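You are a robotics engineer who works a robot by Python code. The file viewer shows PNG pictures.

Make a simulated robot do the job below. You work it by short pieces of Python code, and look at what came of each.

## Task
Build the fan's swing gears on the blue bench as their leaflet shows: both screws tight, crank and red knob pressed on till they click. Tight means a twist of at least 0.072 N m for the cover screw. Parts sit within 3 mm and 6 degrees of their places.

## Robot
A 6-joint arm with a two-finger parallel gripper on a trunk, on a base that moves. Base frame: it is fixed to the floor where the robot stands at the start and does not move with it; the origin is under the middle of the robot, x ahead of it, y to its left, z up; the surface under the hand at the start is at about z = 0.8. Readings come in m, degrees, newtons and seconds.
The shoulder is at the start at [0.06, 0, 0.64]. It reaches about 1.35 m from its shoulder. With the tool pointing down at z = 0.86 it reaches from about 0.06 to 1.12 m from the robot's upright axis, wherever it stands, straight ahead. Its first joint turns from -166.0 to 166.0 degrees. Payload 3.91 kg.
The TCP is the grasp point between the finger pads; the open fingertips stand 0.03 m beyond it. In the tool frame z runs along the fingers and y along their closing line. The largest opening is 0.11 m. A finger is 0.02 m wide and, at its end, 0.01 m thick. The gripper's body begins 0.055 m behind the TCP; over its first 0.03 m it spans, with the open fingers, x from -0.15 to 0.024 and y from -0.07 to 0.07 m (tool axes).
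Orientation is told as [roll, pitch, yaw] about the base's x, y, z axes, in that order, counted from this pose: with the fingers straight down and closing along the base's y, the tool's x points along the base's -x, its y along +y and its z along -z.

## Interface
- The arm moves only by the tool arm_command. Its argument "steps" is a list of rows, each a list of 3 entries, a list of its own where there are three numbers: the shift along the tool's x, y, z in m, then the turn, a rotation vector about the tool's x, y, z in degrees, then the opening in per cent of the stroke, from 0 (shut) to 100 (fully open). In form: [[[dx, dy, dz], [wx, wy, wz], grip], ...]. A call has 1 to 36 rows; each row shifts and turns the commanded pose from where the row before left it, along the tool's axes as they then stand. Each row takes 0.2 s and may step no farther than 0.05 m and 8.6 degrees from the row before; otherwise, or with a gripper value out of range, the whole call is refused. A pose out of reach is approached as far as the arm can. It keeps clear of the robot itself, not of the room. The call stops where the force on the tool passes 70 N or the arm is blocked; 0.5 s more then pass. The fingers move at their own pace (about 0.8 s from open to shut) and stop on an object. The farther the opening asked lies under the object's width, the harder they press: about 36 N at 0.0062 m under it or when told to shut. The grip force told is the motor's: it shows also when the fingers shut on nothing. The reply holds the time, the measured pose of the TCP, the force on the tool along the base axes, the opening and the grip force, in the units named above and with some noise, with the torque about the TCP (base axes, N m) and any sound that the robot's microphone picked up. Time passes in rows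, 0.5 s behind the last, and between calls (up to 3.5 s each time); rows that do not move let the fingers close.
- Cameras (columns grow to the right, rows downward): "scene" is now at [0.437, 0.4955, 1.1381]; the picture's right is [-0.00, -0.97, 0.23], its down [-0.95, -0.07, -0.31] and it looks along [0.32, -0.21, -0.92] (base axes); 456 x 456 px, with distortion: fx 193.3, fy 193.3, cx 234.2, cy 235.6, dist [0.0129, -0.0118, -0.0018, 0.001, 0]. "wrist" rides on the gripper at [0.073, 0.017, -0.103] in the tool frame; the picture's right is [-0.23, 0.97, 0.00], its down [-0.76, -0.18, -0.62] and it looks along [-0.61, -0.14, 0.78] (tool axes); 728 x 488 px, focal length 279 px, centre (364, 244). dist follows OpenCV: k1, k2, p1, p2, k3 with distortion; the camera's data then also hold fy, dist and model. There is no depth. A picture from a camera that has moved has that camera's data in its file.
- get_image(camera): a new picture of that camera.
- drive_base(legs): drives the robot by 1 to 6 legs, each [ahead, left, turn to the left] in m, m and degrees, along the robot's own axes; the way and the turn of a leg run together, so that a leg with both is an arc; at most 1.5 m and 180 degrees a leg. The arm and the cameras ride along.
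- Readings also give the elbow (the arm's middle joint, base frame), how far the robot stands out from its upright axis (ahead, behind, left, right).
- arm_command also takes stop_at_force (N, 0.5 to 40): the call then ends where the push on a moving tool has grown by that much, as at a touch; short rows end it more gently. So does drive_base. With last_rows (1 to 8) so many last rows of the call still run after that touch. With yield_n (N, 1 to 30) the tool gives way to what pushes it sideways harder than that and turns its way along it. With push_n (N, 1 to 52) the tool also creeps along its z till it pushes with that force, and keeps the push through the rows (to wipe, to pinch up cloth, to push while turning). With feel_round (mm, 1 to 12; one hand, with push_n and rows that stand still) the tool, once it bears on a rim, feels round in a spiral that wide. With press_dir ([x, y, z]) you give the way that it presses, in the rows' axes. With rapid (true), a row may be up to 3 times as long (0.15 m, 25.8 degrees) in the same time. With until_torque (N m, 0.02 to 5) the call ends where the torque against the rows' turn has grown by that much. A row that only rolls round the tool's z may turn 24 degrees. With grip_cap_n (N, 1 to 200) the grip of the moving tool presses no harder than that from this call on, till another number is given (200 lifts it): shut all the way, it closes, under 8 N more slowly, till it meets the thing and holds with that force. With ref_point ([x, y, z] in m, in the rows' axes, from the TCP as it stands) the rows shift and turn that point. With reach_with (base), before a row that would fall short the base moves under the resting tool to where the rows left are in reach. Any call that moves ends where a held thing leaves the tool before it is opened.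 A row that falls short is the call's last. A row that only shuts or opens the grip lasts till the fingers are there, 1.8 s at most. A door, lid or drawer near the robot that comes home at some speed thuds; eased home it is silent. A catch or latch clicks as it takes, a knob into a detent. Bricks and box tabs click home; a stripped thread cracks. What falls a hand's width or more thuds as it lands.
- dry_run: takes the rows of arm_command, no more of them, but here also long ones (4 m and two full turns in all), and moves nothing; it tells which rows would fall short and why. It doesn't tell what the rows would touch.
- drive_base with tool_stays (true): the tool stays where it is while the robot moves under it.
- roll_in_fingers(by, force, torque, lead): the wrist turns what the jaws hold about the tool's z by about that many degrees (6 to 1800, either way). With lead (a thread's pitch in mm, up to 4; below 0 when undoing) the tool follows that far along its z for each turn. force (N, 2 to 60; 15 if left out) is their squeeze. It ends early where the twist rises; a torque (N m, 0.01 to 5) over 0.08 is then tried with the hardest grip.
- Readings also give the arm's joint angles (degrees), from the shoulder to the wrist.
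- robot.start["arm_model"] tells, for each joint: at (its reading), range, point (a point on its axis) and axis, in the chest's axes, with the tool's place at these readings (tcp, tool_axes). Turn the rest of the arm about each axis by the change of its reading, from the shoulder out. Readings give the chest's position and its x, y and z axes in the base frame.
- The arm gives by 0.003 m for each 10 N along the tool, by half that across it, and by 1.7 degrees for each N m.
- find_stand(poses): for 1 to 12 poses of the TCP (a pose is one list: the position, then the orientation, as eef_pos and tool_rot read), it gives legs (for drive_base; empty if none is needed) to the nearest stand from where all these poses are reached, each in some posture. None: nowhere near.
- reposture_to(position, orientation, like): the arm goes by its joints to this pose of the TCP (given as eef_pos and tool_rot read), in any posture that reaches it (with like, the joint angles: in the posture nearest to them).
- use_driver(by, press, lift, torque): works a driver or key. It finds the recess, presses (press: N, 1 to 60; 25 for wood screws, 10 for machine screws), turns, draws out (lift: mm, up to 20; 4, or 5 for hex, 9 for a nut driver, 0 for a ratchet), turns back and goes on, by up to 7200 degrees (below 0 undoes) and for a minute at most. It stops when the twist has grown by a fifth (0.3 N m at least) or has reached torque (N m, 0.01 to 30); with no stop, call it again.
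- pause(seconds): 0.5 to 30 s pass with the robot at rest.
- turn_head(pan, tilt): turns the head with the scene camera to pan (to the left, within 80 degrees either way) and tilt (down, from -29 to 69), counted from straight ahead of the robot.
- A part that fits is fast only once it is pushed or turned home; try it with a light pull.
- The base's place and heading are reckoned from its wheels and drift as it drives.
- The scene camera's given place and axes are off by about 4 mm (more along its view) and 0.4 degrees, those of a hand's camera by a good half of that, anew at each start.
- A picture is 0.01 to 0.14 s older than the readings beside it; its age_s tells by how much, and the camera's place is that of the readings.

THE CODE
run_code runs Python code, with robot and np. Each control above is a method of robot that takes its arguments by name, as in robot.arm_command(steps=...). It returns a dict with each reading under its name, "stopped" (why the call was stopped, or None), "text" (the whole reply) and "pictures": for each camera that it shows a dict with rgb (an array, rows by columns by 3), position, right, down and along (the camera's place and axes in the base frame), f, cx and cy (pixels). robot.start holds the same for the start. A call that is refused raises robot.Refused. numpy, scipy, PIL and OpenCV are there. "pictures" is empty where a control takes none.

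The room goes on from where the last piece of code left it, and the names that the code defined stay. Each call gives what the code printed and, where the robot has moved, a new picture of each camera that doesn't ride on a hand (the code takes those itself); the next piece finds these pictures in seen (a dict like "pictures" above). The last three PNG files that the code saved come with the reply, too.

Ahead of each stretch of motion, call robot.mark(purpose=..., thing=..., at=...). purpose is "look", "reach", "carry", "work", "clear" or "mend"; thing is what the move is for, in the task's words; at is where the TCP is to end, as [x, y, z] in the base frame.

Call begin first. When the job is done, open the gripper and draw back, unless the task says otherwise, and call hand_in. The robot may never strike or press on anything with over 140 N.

Request:
begin()

```text
The code runs in /workdir/runs/start0.
time_s: 0.0
eef_pos: [0.2995, 0.5135, 1.085]
tool_rot: [-0.1, 0.1, 0.0]
force: [-0.2, -0.5, 0.1]
moment: [0.01, 0.04, 0.01]
width: 0.11
finger_force: 0.0
joint angles: [-65.1, -2.8, 0.0, 91.6, 0.0, 91.1, 65.1]
elbow: [0.0666, 0.0173, 1.2316]
robot x, y, heading: [0.0041, 0.0012, -0.1]
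stands out: [0.451, 0.305, 0.583, 0.305]
chest position: [0.0624, 0.0001, 0.6395]
chest axes: [[1.0, 0.0, -0.0017], [0.0, 1.0, -0.0017], [0.0017, 0.0017, 1.0]]
head pan, tilt: [-13.0, -18.6]
at 0 s; pictures: scene
```

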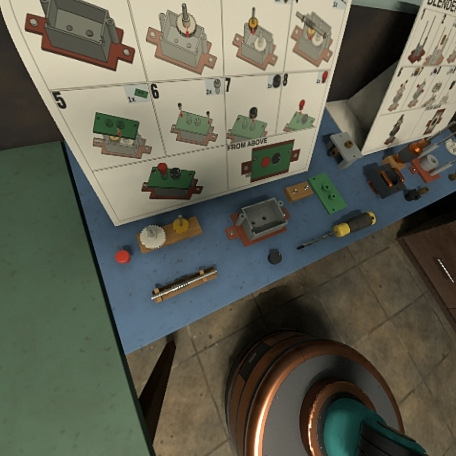

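```python
from PIL import Image
import cv2, json
print({k:(v if k!='pictures' else list(v.keys())) for k,v in robot.start.items()})
def save(p,name,scale=1,crop=None):
    im=p['rgb'] if isinstance(p,dict) else p
    if crop is not None:
        x0,y0,x1,y1=crop; im=im[y0:y1,x0:x1]
    if scale!=1: im=cv2.resize(im,None,fx=scale,fy=scale,interpolation=cv2.INTER_CUBIC)
    Image.fromarray(im).save(name)
r=robot.get_image(camera='scene'); print(r.keys())
s0=r['pictures']['scene']; print({k:v for k,v in s0.items() if k!='rgb'})
r=robot.get_image(camera='wrist'); w0=r['pictures']['wrist']; print({k:v for k,v in w0.items() if k!='rgb'})
save(s0,'s0.png',3); save(w0,'w0.png',2)
```

```text
{'stopped': None, 'text': 'time_s: 0.0\neef_pos: [0.2995, 0.5135, 1.085]\ntool_rot: [-0.1, 0.1, 0.0]\nforce: [-0.2, -0.5, 0.1]\nmoment: [0.01, 0.04, 0.01]\nwidth: 0.11\nfinger_force: 0.0\njoint angles: [-65.1, -2.8, 0.0, 91.6, 0.0, 91.1, 65.1]\nelbow: [0.0666, 0.0173, 1.2316]\nrobot x, y, heading: [0.0041, 0.0012, -0.1]\nstands out: [0.451, 0.305, 0.583, 0.305]\nchest position: [0.0624, 0.0001, 0.6395]\nchest axes: [[1.0, 0.0, -0.0017], [0.0, 1.0, -0.0017], [0.0017, 0.0017, 1.0]]\nhead pan, tilt: [-13.0, -18.6]', 'time_s': 0.0, 'eef_pos': [0.2995, 0.5135, 1.085], 'tool_rot': [-0.1, 0.1, 0.0], 'force': [-0.2, -0.5, 0.1], 'moment': [0.01, 0.04, 0.01], 'width': 0.11, 'finger_force': 0.0, 'joint angles': [-65.1, -2.8, 0.0, 91.6, 0.0, 91.1, 65.1], 'elbow': [0.0666, 0.0173, 1.2316], 'robot x, y, heading': [0.0041, 0.0012, -0.1], 'stands out': [0.451, 0.305, 0.583, 0.305], 'chest position': [0.0624, 0.0001, 0.6395], 'chest axes': [[1.0, 0.0, -0.0017], [0.0, 1.0, -0.0017], [0.0017, 0.0017, 1.0]], 'head pan, tilt': [-13.0, -18.6], 'pictures': ['scene', 'wrist'], 'arm_model': {'at': [-65.11, -2.78, 0.0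, 91.62, -0.02, 91.09, 65.13], 'range': [[-164.0, 164.0], [-84.0, 118.0], [0.0, 0.0], [2.0, 147.0], [-164.0, 164.0], [-115.0, 115.0], [-172.0, 172.0]], 'point': [[-0.0008, -0.0008, -0.1494], [-0.0011, -0.0011, 0.0006], [-0.005, -0.0092, 0.1782], [0.0052, 0.0137, 0.595], [0.0784, 0.1716, 0.6452], [0.235, 0.5091, 0.6536], [0.2351, 0.5093, 0.5836]], 'axis': [[0.0017, 0.0017, -1.0], [-0.9071, 0.4209, -0.0009], [0.0, 0.0, 0.0], [-0.9071, 0.4209, -0.0009], [0.4207, 0.9069, 0.0225], [-0.9071, 0.4209, -0.0011], [0.0025, 0.0026, -1.0]], 'slides': [False, False, False, False, False, False, False], 'tcp': [0.2355, 0.5096, 0.4486], 'tool_axes': [[-1.0, 0.0003, -0.0025], [0.0003, 1.0, 0.0026], [0.0025, 0.0026, -1.0]]}}
dict_keys(['stopped', 'text', 'taken', 'pictures'])
{'position': array([0.437 , 0.4955, 1.1381]), 'right': array([-1.000e-04, -9.741e-01,  2.261e-01]), 'down': array([-0.9482, -0.0718, -0.3096]), 'along': array([ 0.3178, -0.2144, -0.9236]), 'f': 193.3, 'cx': 234.2, 'cy': 235.6, 'fy': 193.3, 'dist': array([ 0.0129, -0.0118, -0.0018,  0.001 ,  0.    ]), 'model': 'radial', 'age_s': 0.112}
{'position': array([0.2263, 0.5316, 1.1886]), 'right': array([ 0.228 ,  0.9737, -0.    ]), 'down': array([ 0.7626, -0.1785,  0.6218]), 'along': array([ 0.6054, -0.1418, -0.7832]), 'f': 278.8, 'cx': 364.0, 'cy': 244.0, 'age_s': 0.116}
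at 0 s; pictures: s0.png, w0.png
```

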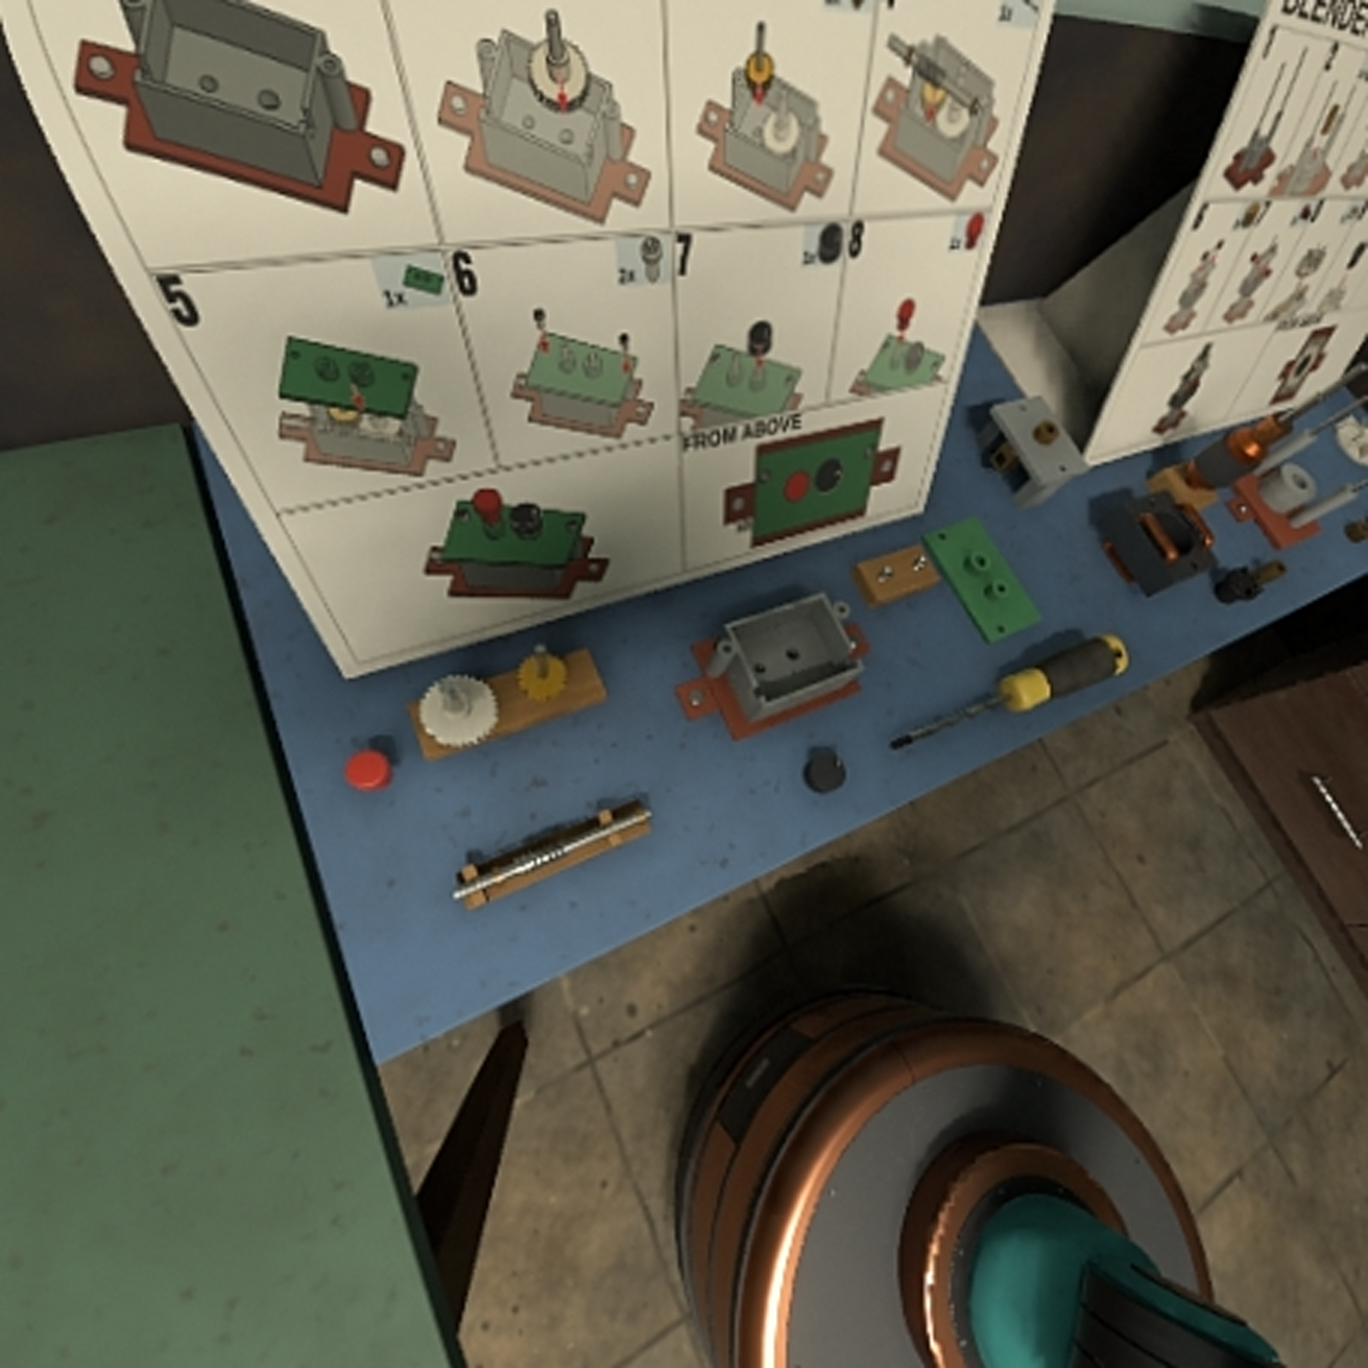

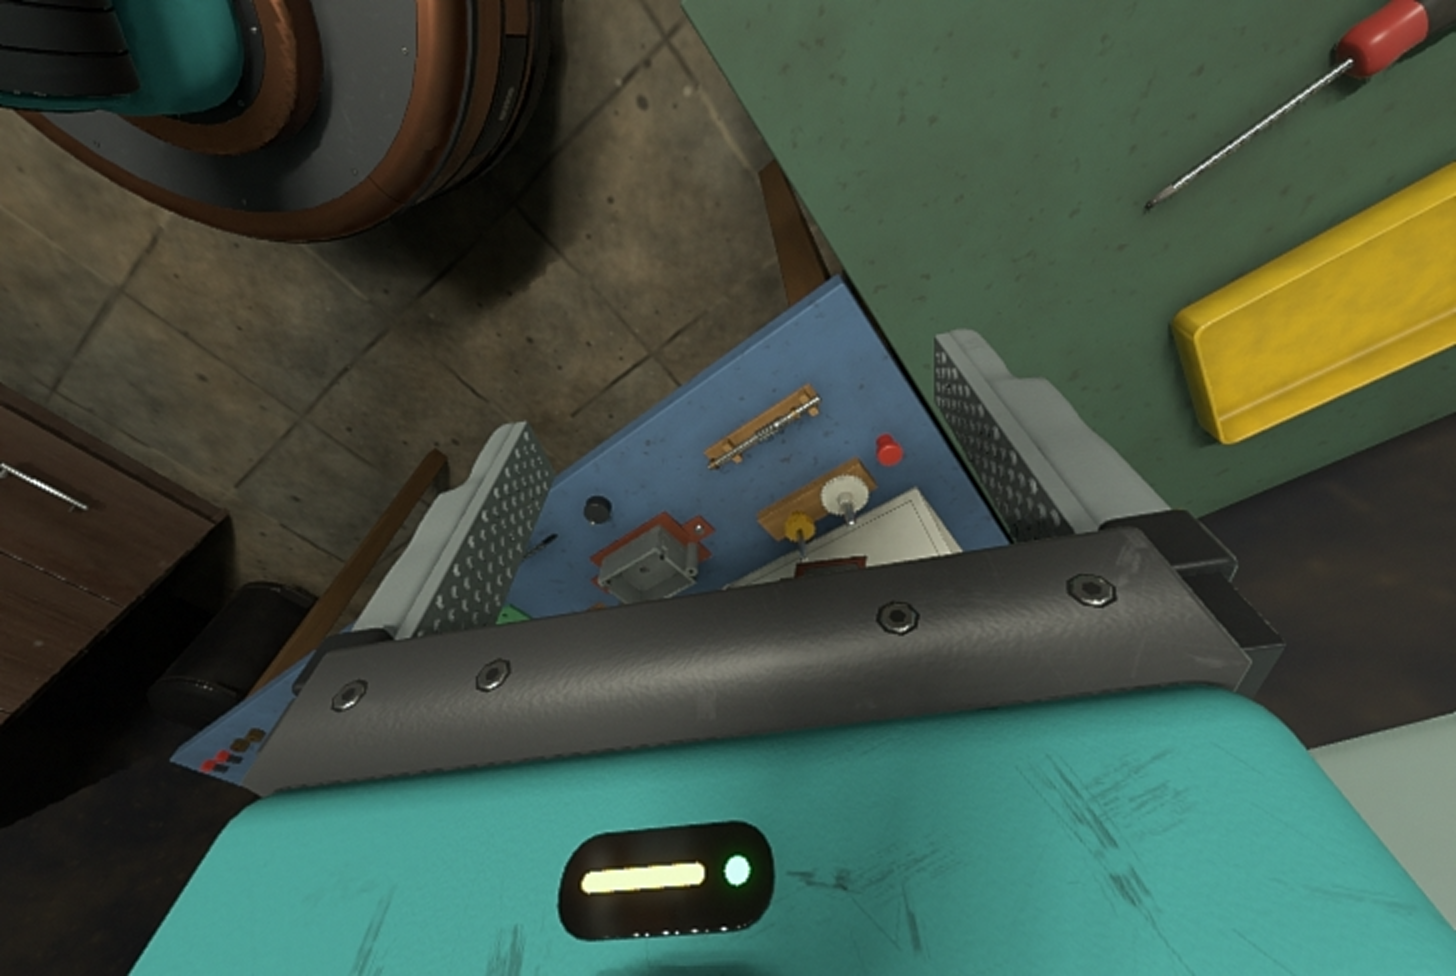

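```python
from scipy.spatial.transform import Rotation as Rot
np.set_printoptions(precision=4,suppress=True,linewidth=160)
def camR(p): 
    R=np.array([p['right'],p['down'],p['along']]).T
    u,s,vt=np.linalg.svd(R); return u@vt
def Kd(p):
    return np.array([[p['f'],0,p['cx']],[0,p.get('fy',p['f']),p['cy']],[0,0,1.]]), np.array(p.get('dist',np.zeros(5)),float)
def ray(p,uv):
    K,d=Kd(p)
    xy=cv2.undistortPoints(np.array([[uv]],float),K,d)[0,0]
    v=camR(p)@np.array([xy[0],xy[1],1.]); return np.array(p['position'],float),v/np.linalg.norm(v)
def onz(p,uv,z):
    o,v=ray(p,uv); return o+v*(z-o[2])/v[2]
def proj(p,X):
    K,d=Kd(p); X=np.atleast_2d(np.array(X,float))
    Xc=(X-p['position'])@camR(p)
    return cv2.projectPoints(Xc,np.zeros(3),np.zeros(3),K,d)[0][:,0]
def tri(obs):
    A=np.zeros((3,3));b=np.zeros(3)
    for p,uv in obs:
        o,v=ray(p,uv);M=np.eye(3)-np.outer(v,v);A+=M;b+=M@o
    X=np.linalg.solve(A,b)
    return X,[np.round(proj(p,X)[0]-np.array(uv),1) for p,uv in obs]
def f3(x,y): return ((x+.5)/3-.5,(y+.5)/3-.5)
def f2(x,y): return ((x+.5)/2-.5,(y+.5)/2-.5)
for n,a,b in [('red',(367,769),(890,452)),('crank',(825,772),(597,512)),('shaftL',(456,894),(820,400)),('shaftR',(650,814),(710,466)),('leafcorner',(347,679),(918,487)),('benchcorner',(380,1063),(840,278)),('earL',(696,698),(699,526)),('whitetop',(449,686),(851,521))]:
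    print(n,tri([(s0,f3(*a)),(w0,f2(*b))]))
save(s0,'a.png',6,(0,0,230,150)); save(s0,'b.png',7,(170,0,370,190)); save(s0,'c.png',7,(200,150,400,290))
```

```text
red (array([0.5004, 0.5967, 0.8239]), [array([-1.5, -0.5]), array([-1.4, -0.3])])
crank (array([0.5116, 0.3462, 0.8187]), [array([-0.1, -0. ]), array([-0.1,  0. ])])
shaftL (array([0.4412, 0.5482, 0.8242]), [array([-1.9, -0.4]), array([-1.8, -0.1])])
shaftR (array([0.4825, 0.4542, 0.8233]), [array([-1.2, -0.2]), array([-1.2,  0.2])])
leafcorner (array([0.5518, 0.6196, 0.8113]), [array([-2.1, -0.8]), array([-1.9, -0.5])])
benchcorner (array([0.365 , 0.5758, 0.7985]), [array([-1.5, -0.2]), array([-1.5, -0. ])])
earL (array([0.5562, 0.4252, 0.8092]), [array([-0.7, -0.1]), array([-0.7,  0.1])])
whitetop (array([0.5355, 0.5571, 0.8577]), [array([-1.3, -0.5]), array([-1.2, -0.2])])
at 0 s; pictures: a.png, b.png, c.png
```

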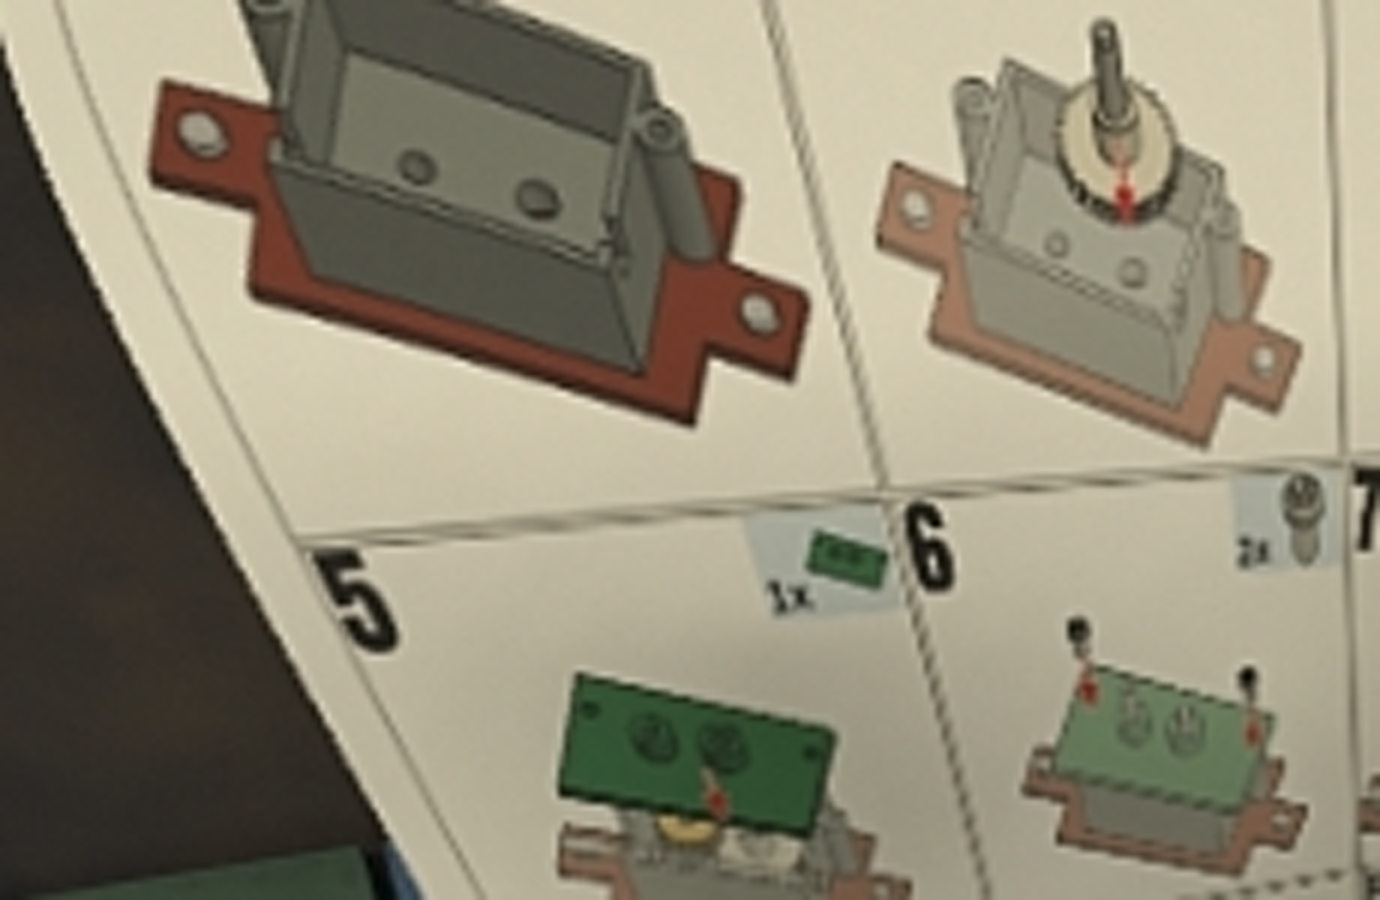

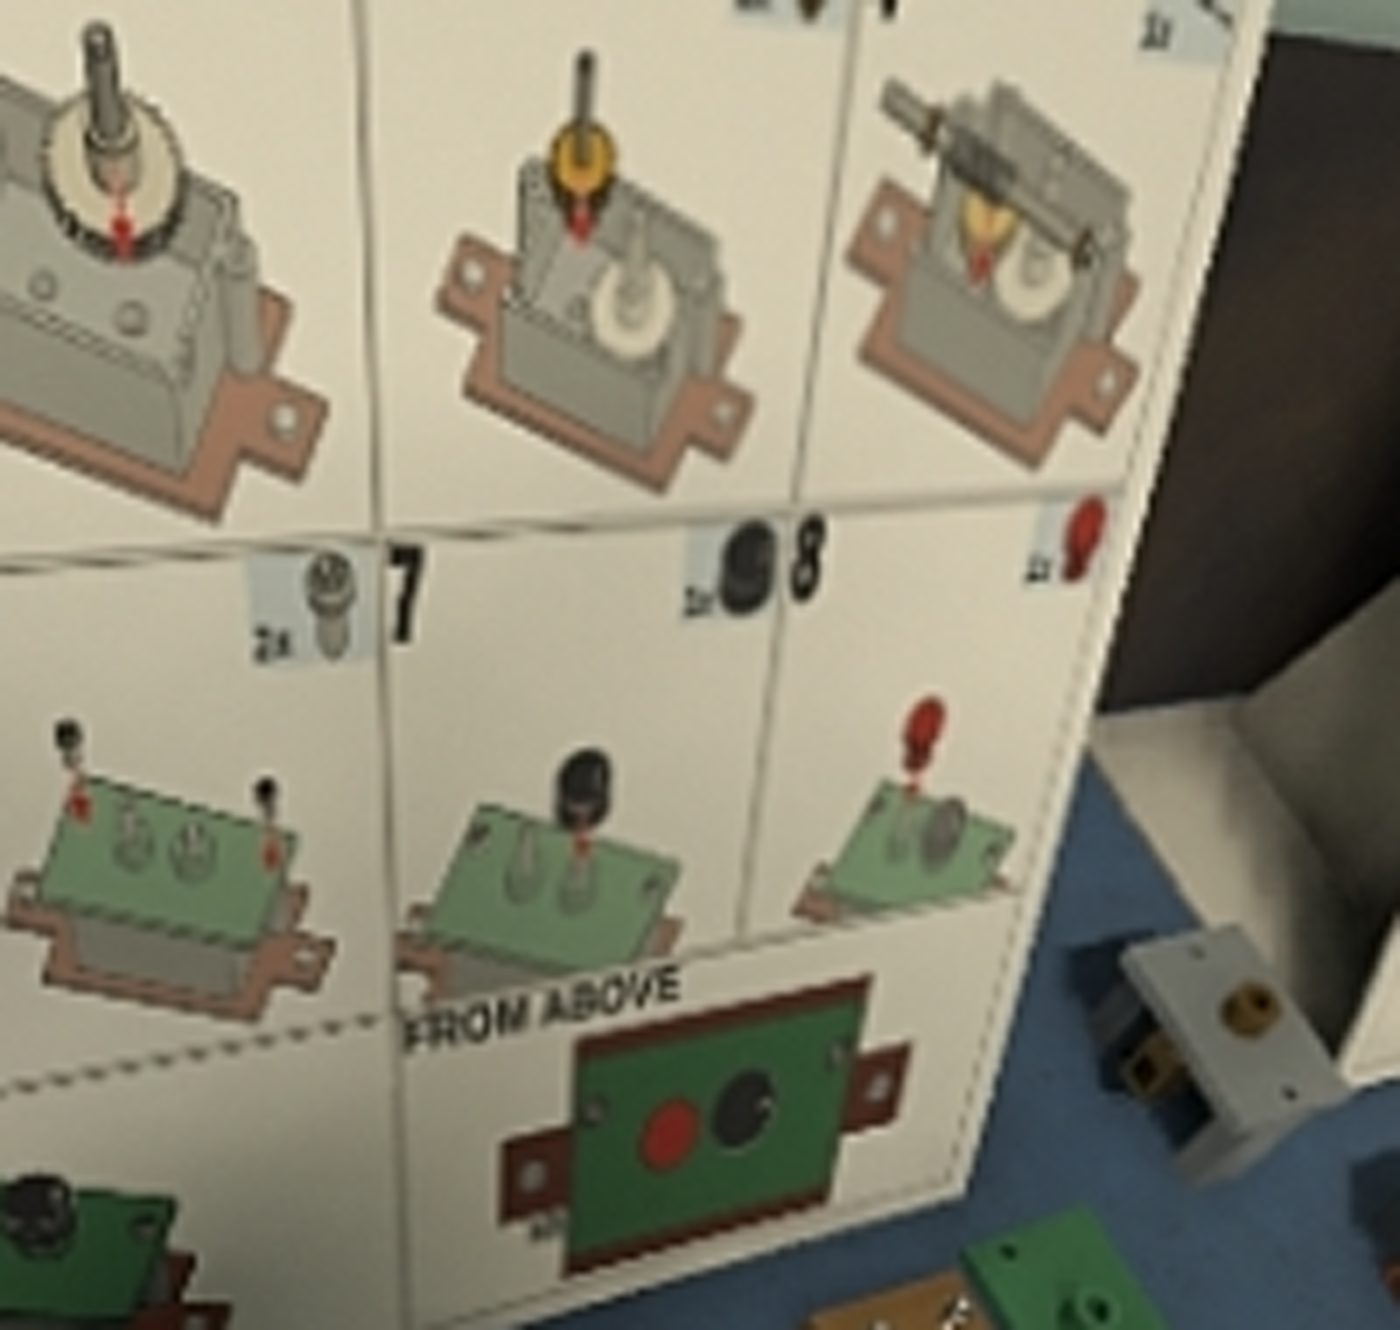

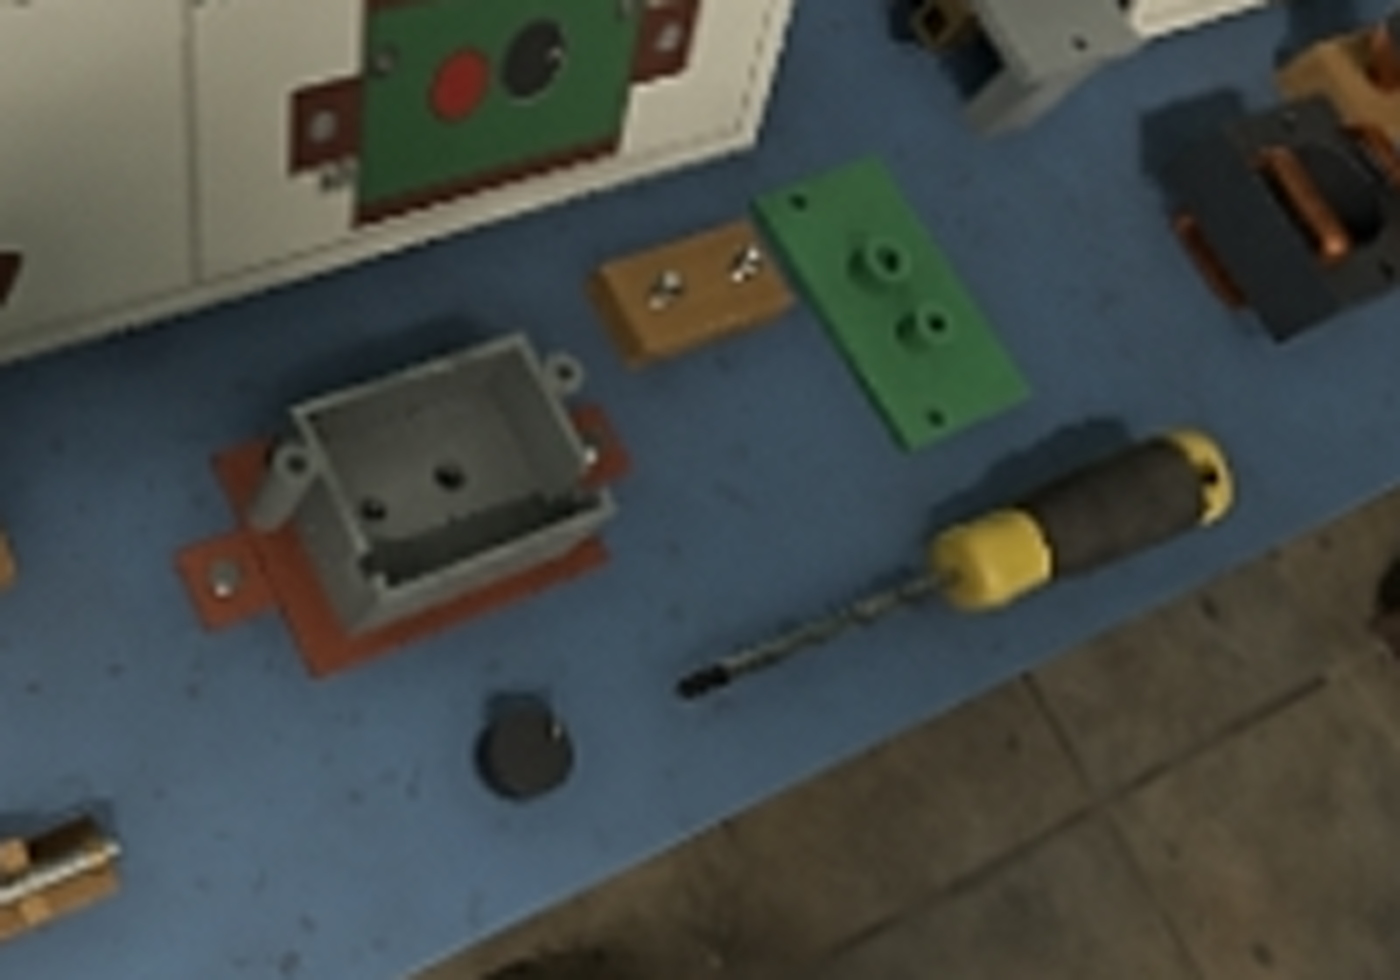

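```python
def grab(cam,n=4):
    ps=[robot.get_image(camera=cam)['pictures'][cam] for i in range(n)]
    p=dict(ps[-1]); p['rgb']=np.clip(np.mean([q['rgb'].astype(float) for q in ps],0)+.5,0,255).astype(np.uint8)
    for k in ['position','right','down','along']: p[k]=np.mean([q[k] for q in ps],0)
    return p
s0=grab('scene',6); w0=grab('wrist',6)
for n,a in [('leafBL',(347,679)),('leafBR',(922,513)),('edge0',(380,1063)),('edge1',(1368,597)),('edge2',(900,805))]:
    print(n,onz(s0,f3(*a),0.80))
robot.mark(purpose='look',thing='leaflet',at=[0.2995,0.5135,1.085])
r=robot.turn_head(pan=-18,tilt=-29); print(r['text'])
s1=grab('scene',6); print({k:v for k,v in s1.items() if k!='rgb'})
save(s1,'s1.png',3)
```

```text
leafBL [0.5546 0.6205 0.8   ]
leafBR [0.7286 0.2402 0.8   ]
edge0 [0.365  0.5734 0.8   ]
edge1 [ 0.7141 -0.239   0.8   ]
edge2 [0.4967 0.2865 0.8   ]
time_s: 1.1
eef_pos: [0.2996, 0.5136, 1.0846]
tool_rot: [-0.2, 0.1, 0.0]
force: [0.3, -0.3, 0.5]
moment: [-0.01, -0.04, 0.0]
width: 0.11
finger_force: 0.1
joint angles: [-65.1, -2.7, 0.0, 91.6, 0.0, 91.1, 65.1]
elbow: [0.0666, 0.0173, 1.2316]
robot x, y, heading: [0.0041, 0.0012, -0.1]
stands out: [0.463, 0.305, 0.583, 0.305]
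chest position: [0.0624, 0.0001, 0.6395]
chest axes: [[1.0, 0.0, -0.0017], [0.0, 1.0, -0.0017], [0.0017, 0.0017, 1.0]]
head pan, tilt: [-18.0, -28.7]
{'position': array([0.4502, 0.4924, 1.1495]), 'right': array([ 0.0003, -0.9506,  0.3103]), 'down': array([-0.8779, -0.1489, -0.4552]), 'along': array([ 0.4789, -0.2723, -0.8346]), 'f': 193.3, 'cx': 234.2, 'cy': 235.6, 'fy': 193.3, 'dist': array([ 0.0129, -0.0118, -0.0018,  0.001 ,  0.    ]), 'model': 'radial', 'age_s': 0.098}
at 1 s; pictures: scene, s1.png
```

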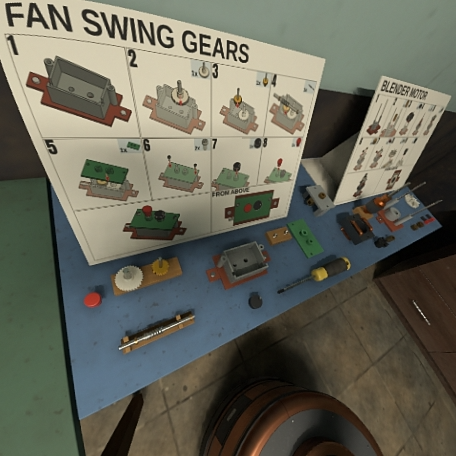

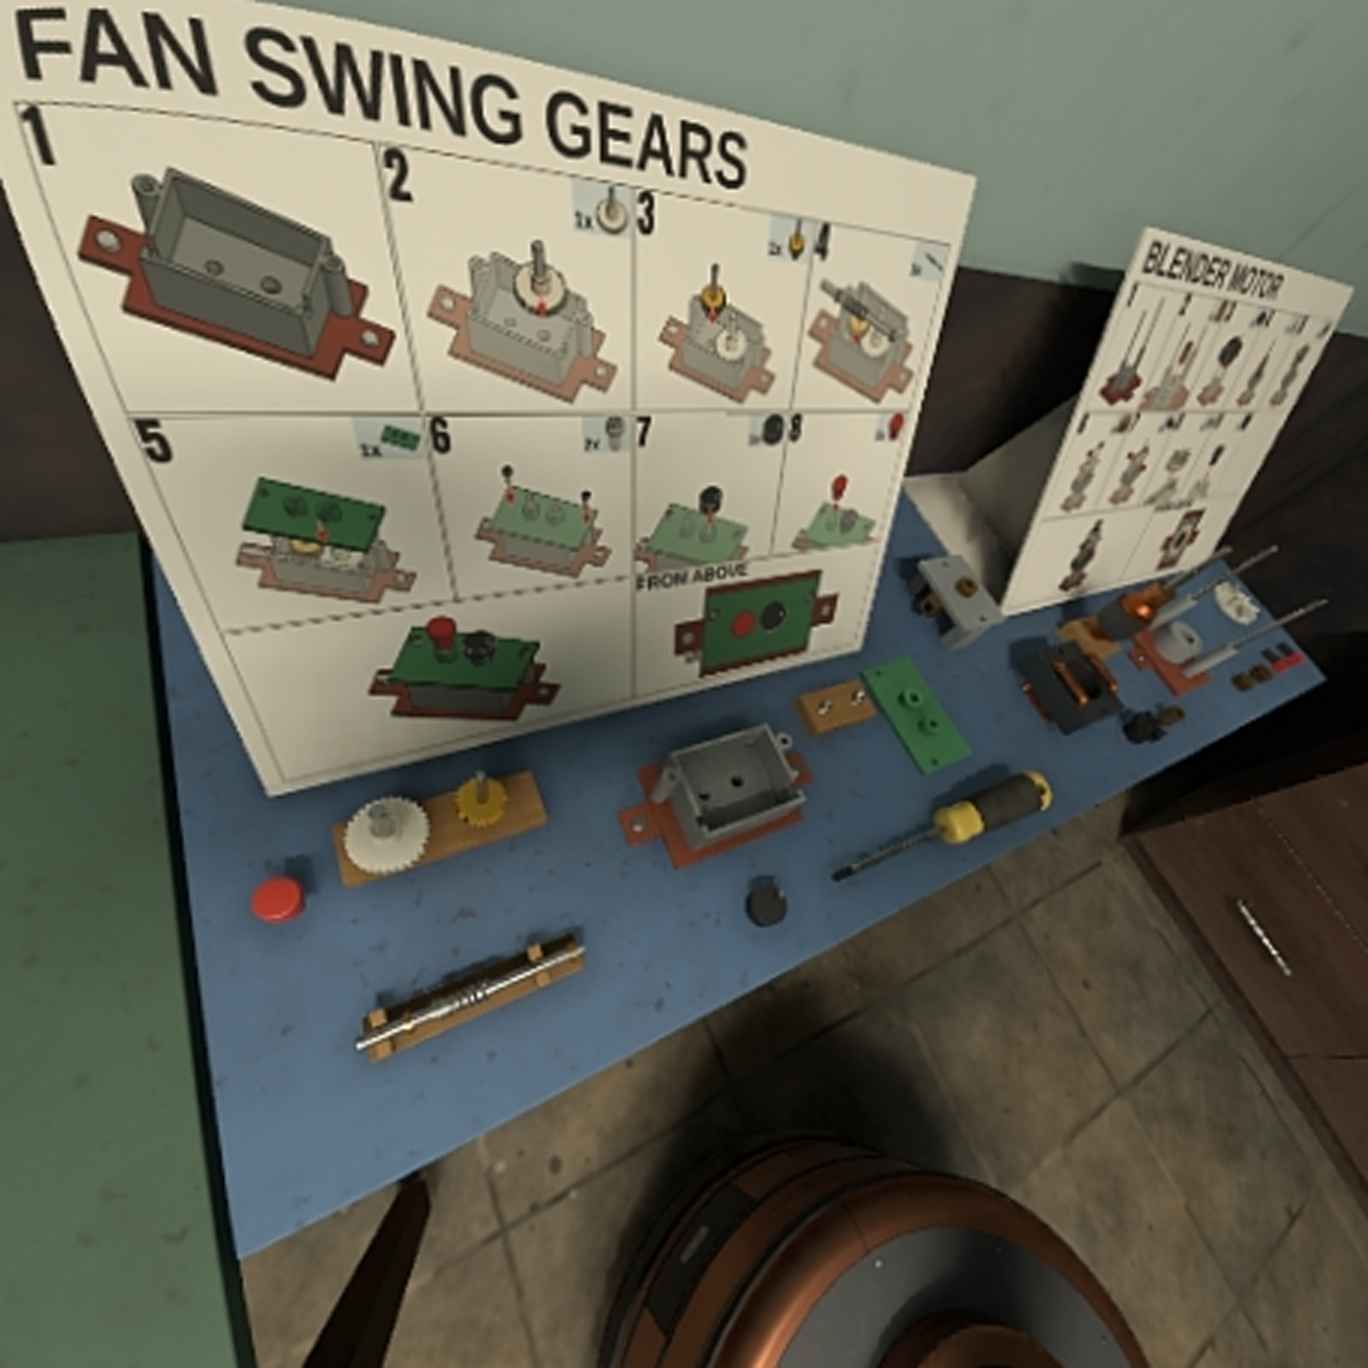

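```python
BL=onz(s1,f3(270,796),0.8);BR=onz(s1,f3(861,651),0.8);print(BL,BR)
e=(BR-BL);W=np.linalg.norm(e);e/=W
o,v=ray(s1,f3(975,177));TR=o+v*((BR-o)@e)/(v@e);print(TR,W,np.degrees(np.arctan2(e[0],-e[1])))
u=TR-BR;H=np.linalg.norm(u);u/=H;print(H,u,np.degrees(np.arccos(u[2])))
def rect(p,O,ex,ey,w,h,res,interp=cv2.INTER_CUBIC):
    xs=np.arange(0,w,res);ys=np.arange(0,h,res)
    X=O+xs[None,:,None]*ex+ys[:,None,None]*ey
    uv=proj(p,X.reshape(-1,3)).reshape(len(ys),len(xs),2).astype(np.float32)
    return cv2.remap(p['rgb'],uv[...,0],uv[...,1],interp)
save(rect(s1,BL+u*H,e,-u,W,H,0.0003),'a.png')
save(rect(s0,BL+u*H,e,-u,W,H,0.0003),'b.png')
n=np.array([-e[1],e[0],0]);print(n)
save(rect(s0,BL-0.05*e+0.05*n,e,-n,0.62,0.33,0.0004),'c.png')
```

```text
[0.5562 0.6202 0.8   ] [0.7297 0.2374 0.8   ]
[0.8713 0.3016 1.0583] 0.42027365869525446 24.38858887422323
0.301479696067036 [0.4697 0.2129 0.8568] 31.041959803613285
[0.9108 0.4129 0.    ]
at 1 s; pictures: a.png, b.png, c.png
```

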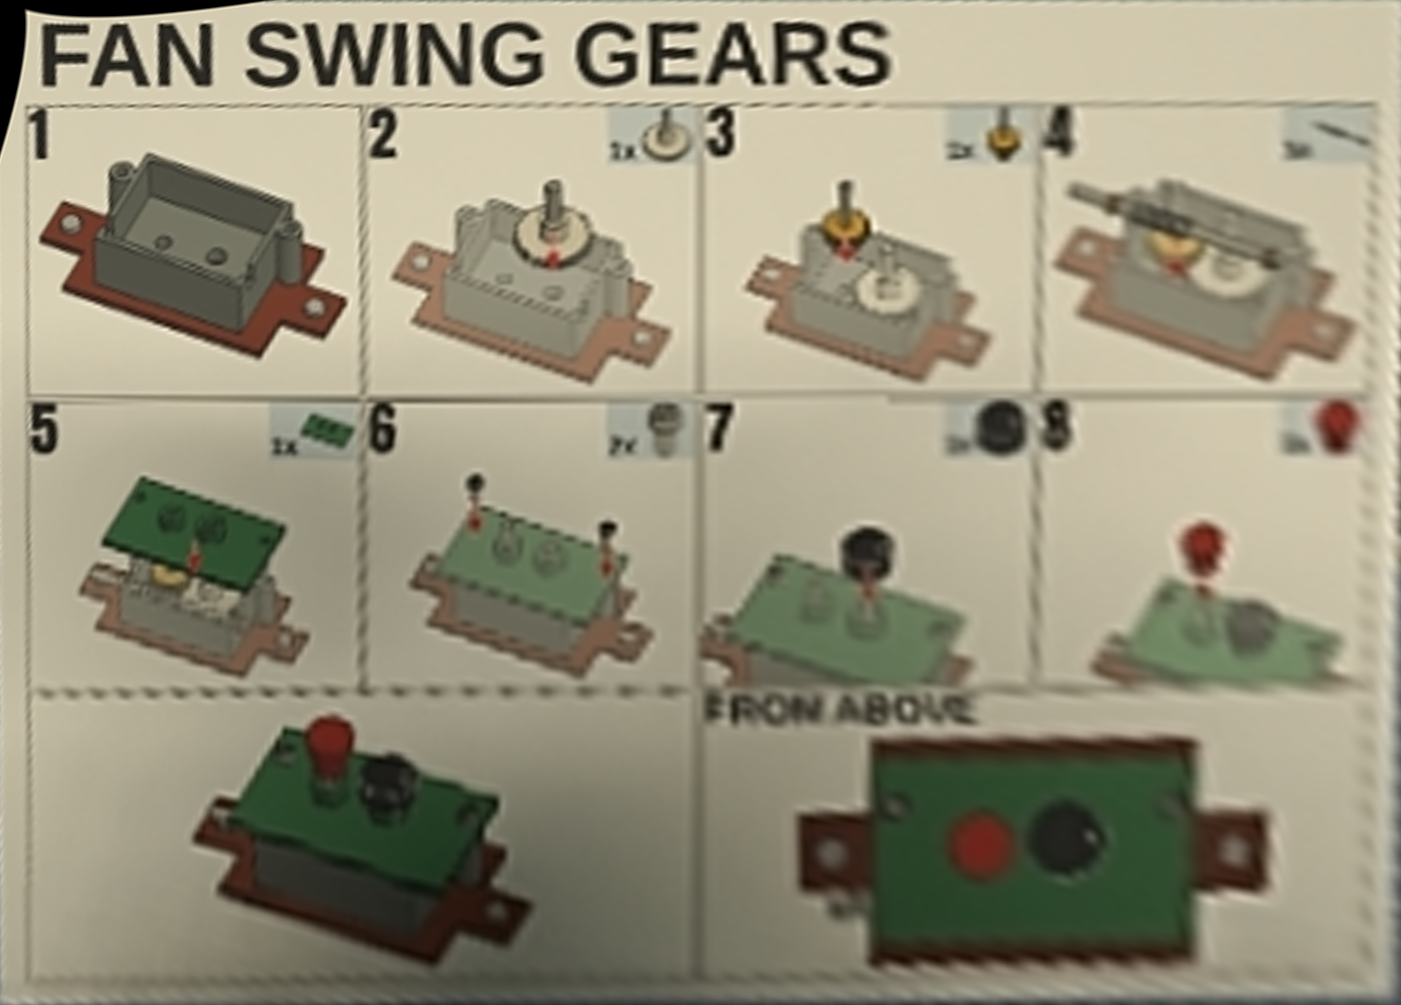

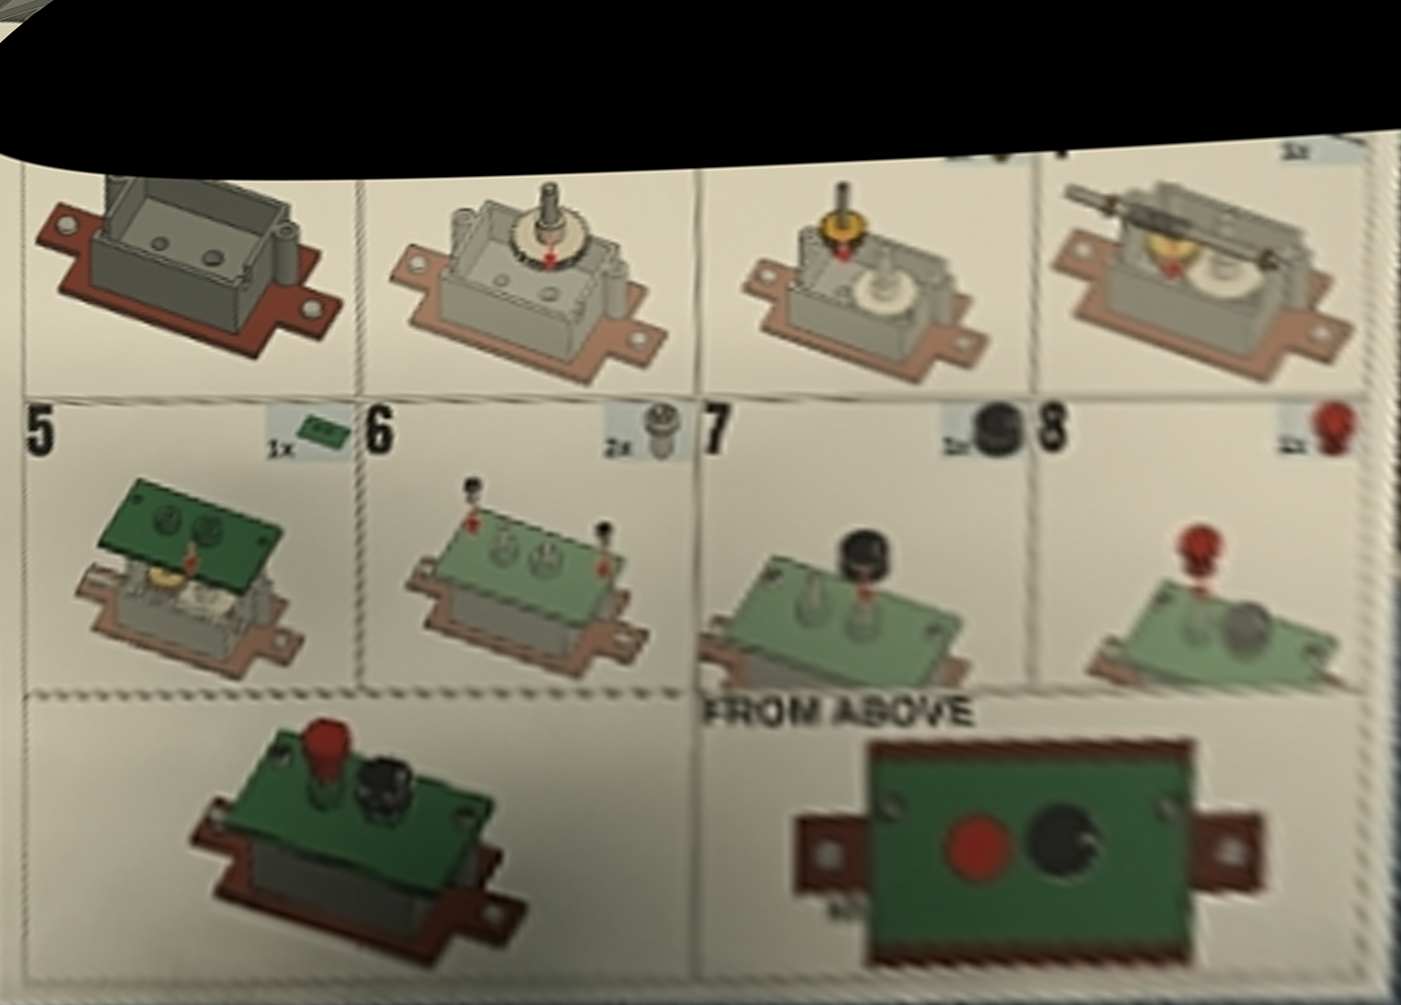

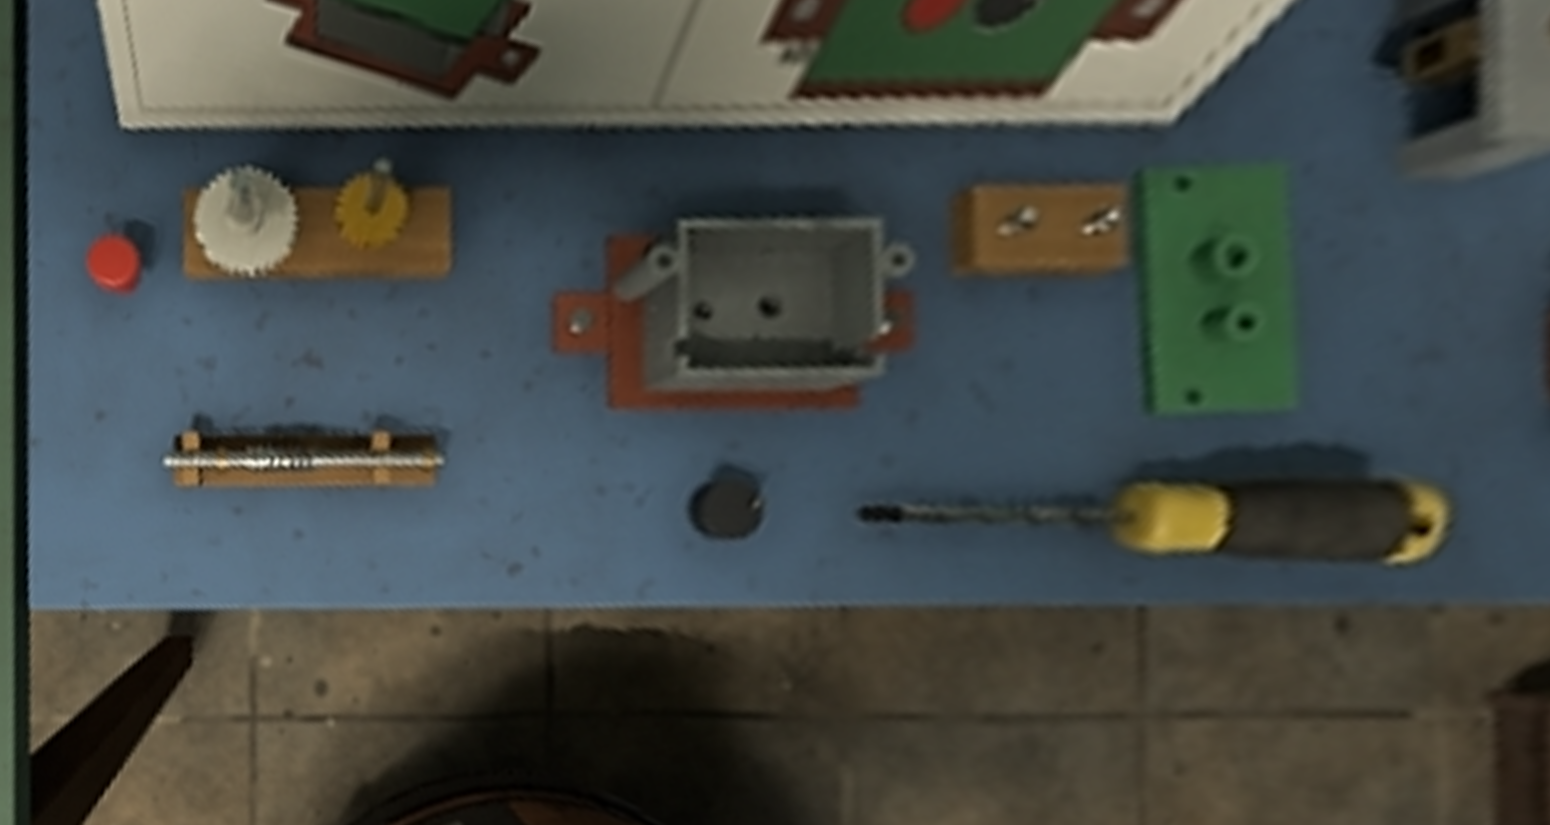

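```python
robot.mark(purpose='look',thing='parts on the blue bench',at=[0.2995,0.5135,1.085])
r=robot.turn_head(pan=0,tilt=18); print(r['text'])
s2=grab('scene',6); w2=grab('wrist',6); print({k:v for k,v in s2.items() if k!='rgb'})
print(robot.get_image(camera='wrist')['text'])
save(s2,'a.png',3); save(w2,'b.png',2)
```

```text
time_s: 2.7
eef_pos: [0.2996, 0.5136, 1.0847]
tool_rot: [-0.2, 0.1, 0.0]
force: [-0.7, 0.3, -0.1]
moment: [0.02, 0.03, 0.02]
width: 0.11
finger_force: 0.1
joint angles: [-65.1, -2.7, 0.0, 91.6, 0.0, 91.1, 65.1]
elbow: [0.0666, 0.0173, 1.2316]
robot x, y, heading: [0.0041, 0.0012, -0.1]
stands out: [0.416, 0.305, 0.583, 0.305]
chest position: [0.0624, 0.0001, 0.6395]
chest axes: [[1.0, 0.0, -0.0017], [0.0, 1.0, -0.0017], [0.0017, 0.0017, 1.0]]
head pan, tilt: [0.0, 18.0]
{'position': array([0.3799, 0.5133, 1.1198]), 'right': array([-0.0003, -1.    ,  0.0024]), 'down': array([-0.9503,  0.001 ,  0.3114]), 'along': array([-0.3114, -0.0022, -0.9503]), 'f': 193.3, 'cx': 234.2, 'cy': 235.6, 'fy': 193.3, 'dist': array([ 0.0129, -0.0118, -0.0018,  0.001 ,  0.    ]), 'model': 'radial', 'age_s': 0.104}
taken
at 3 s; pictures: scene, a.png, b.png
```

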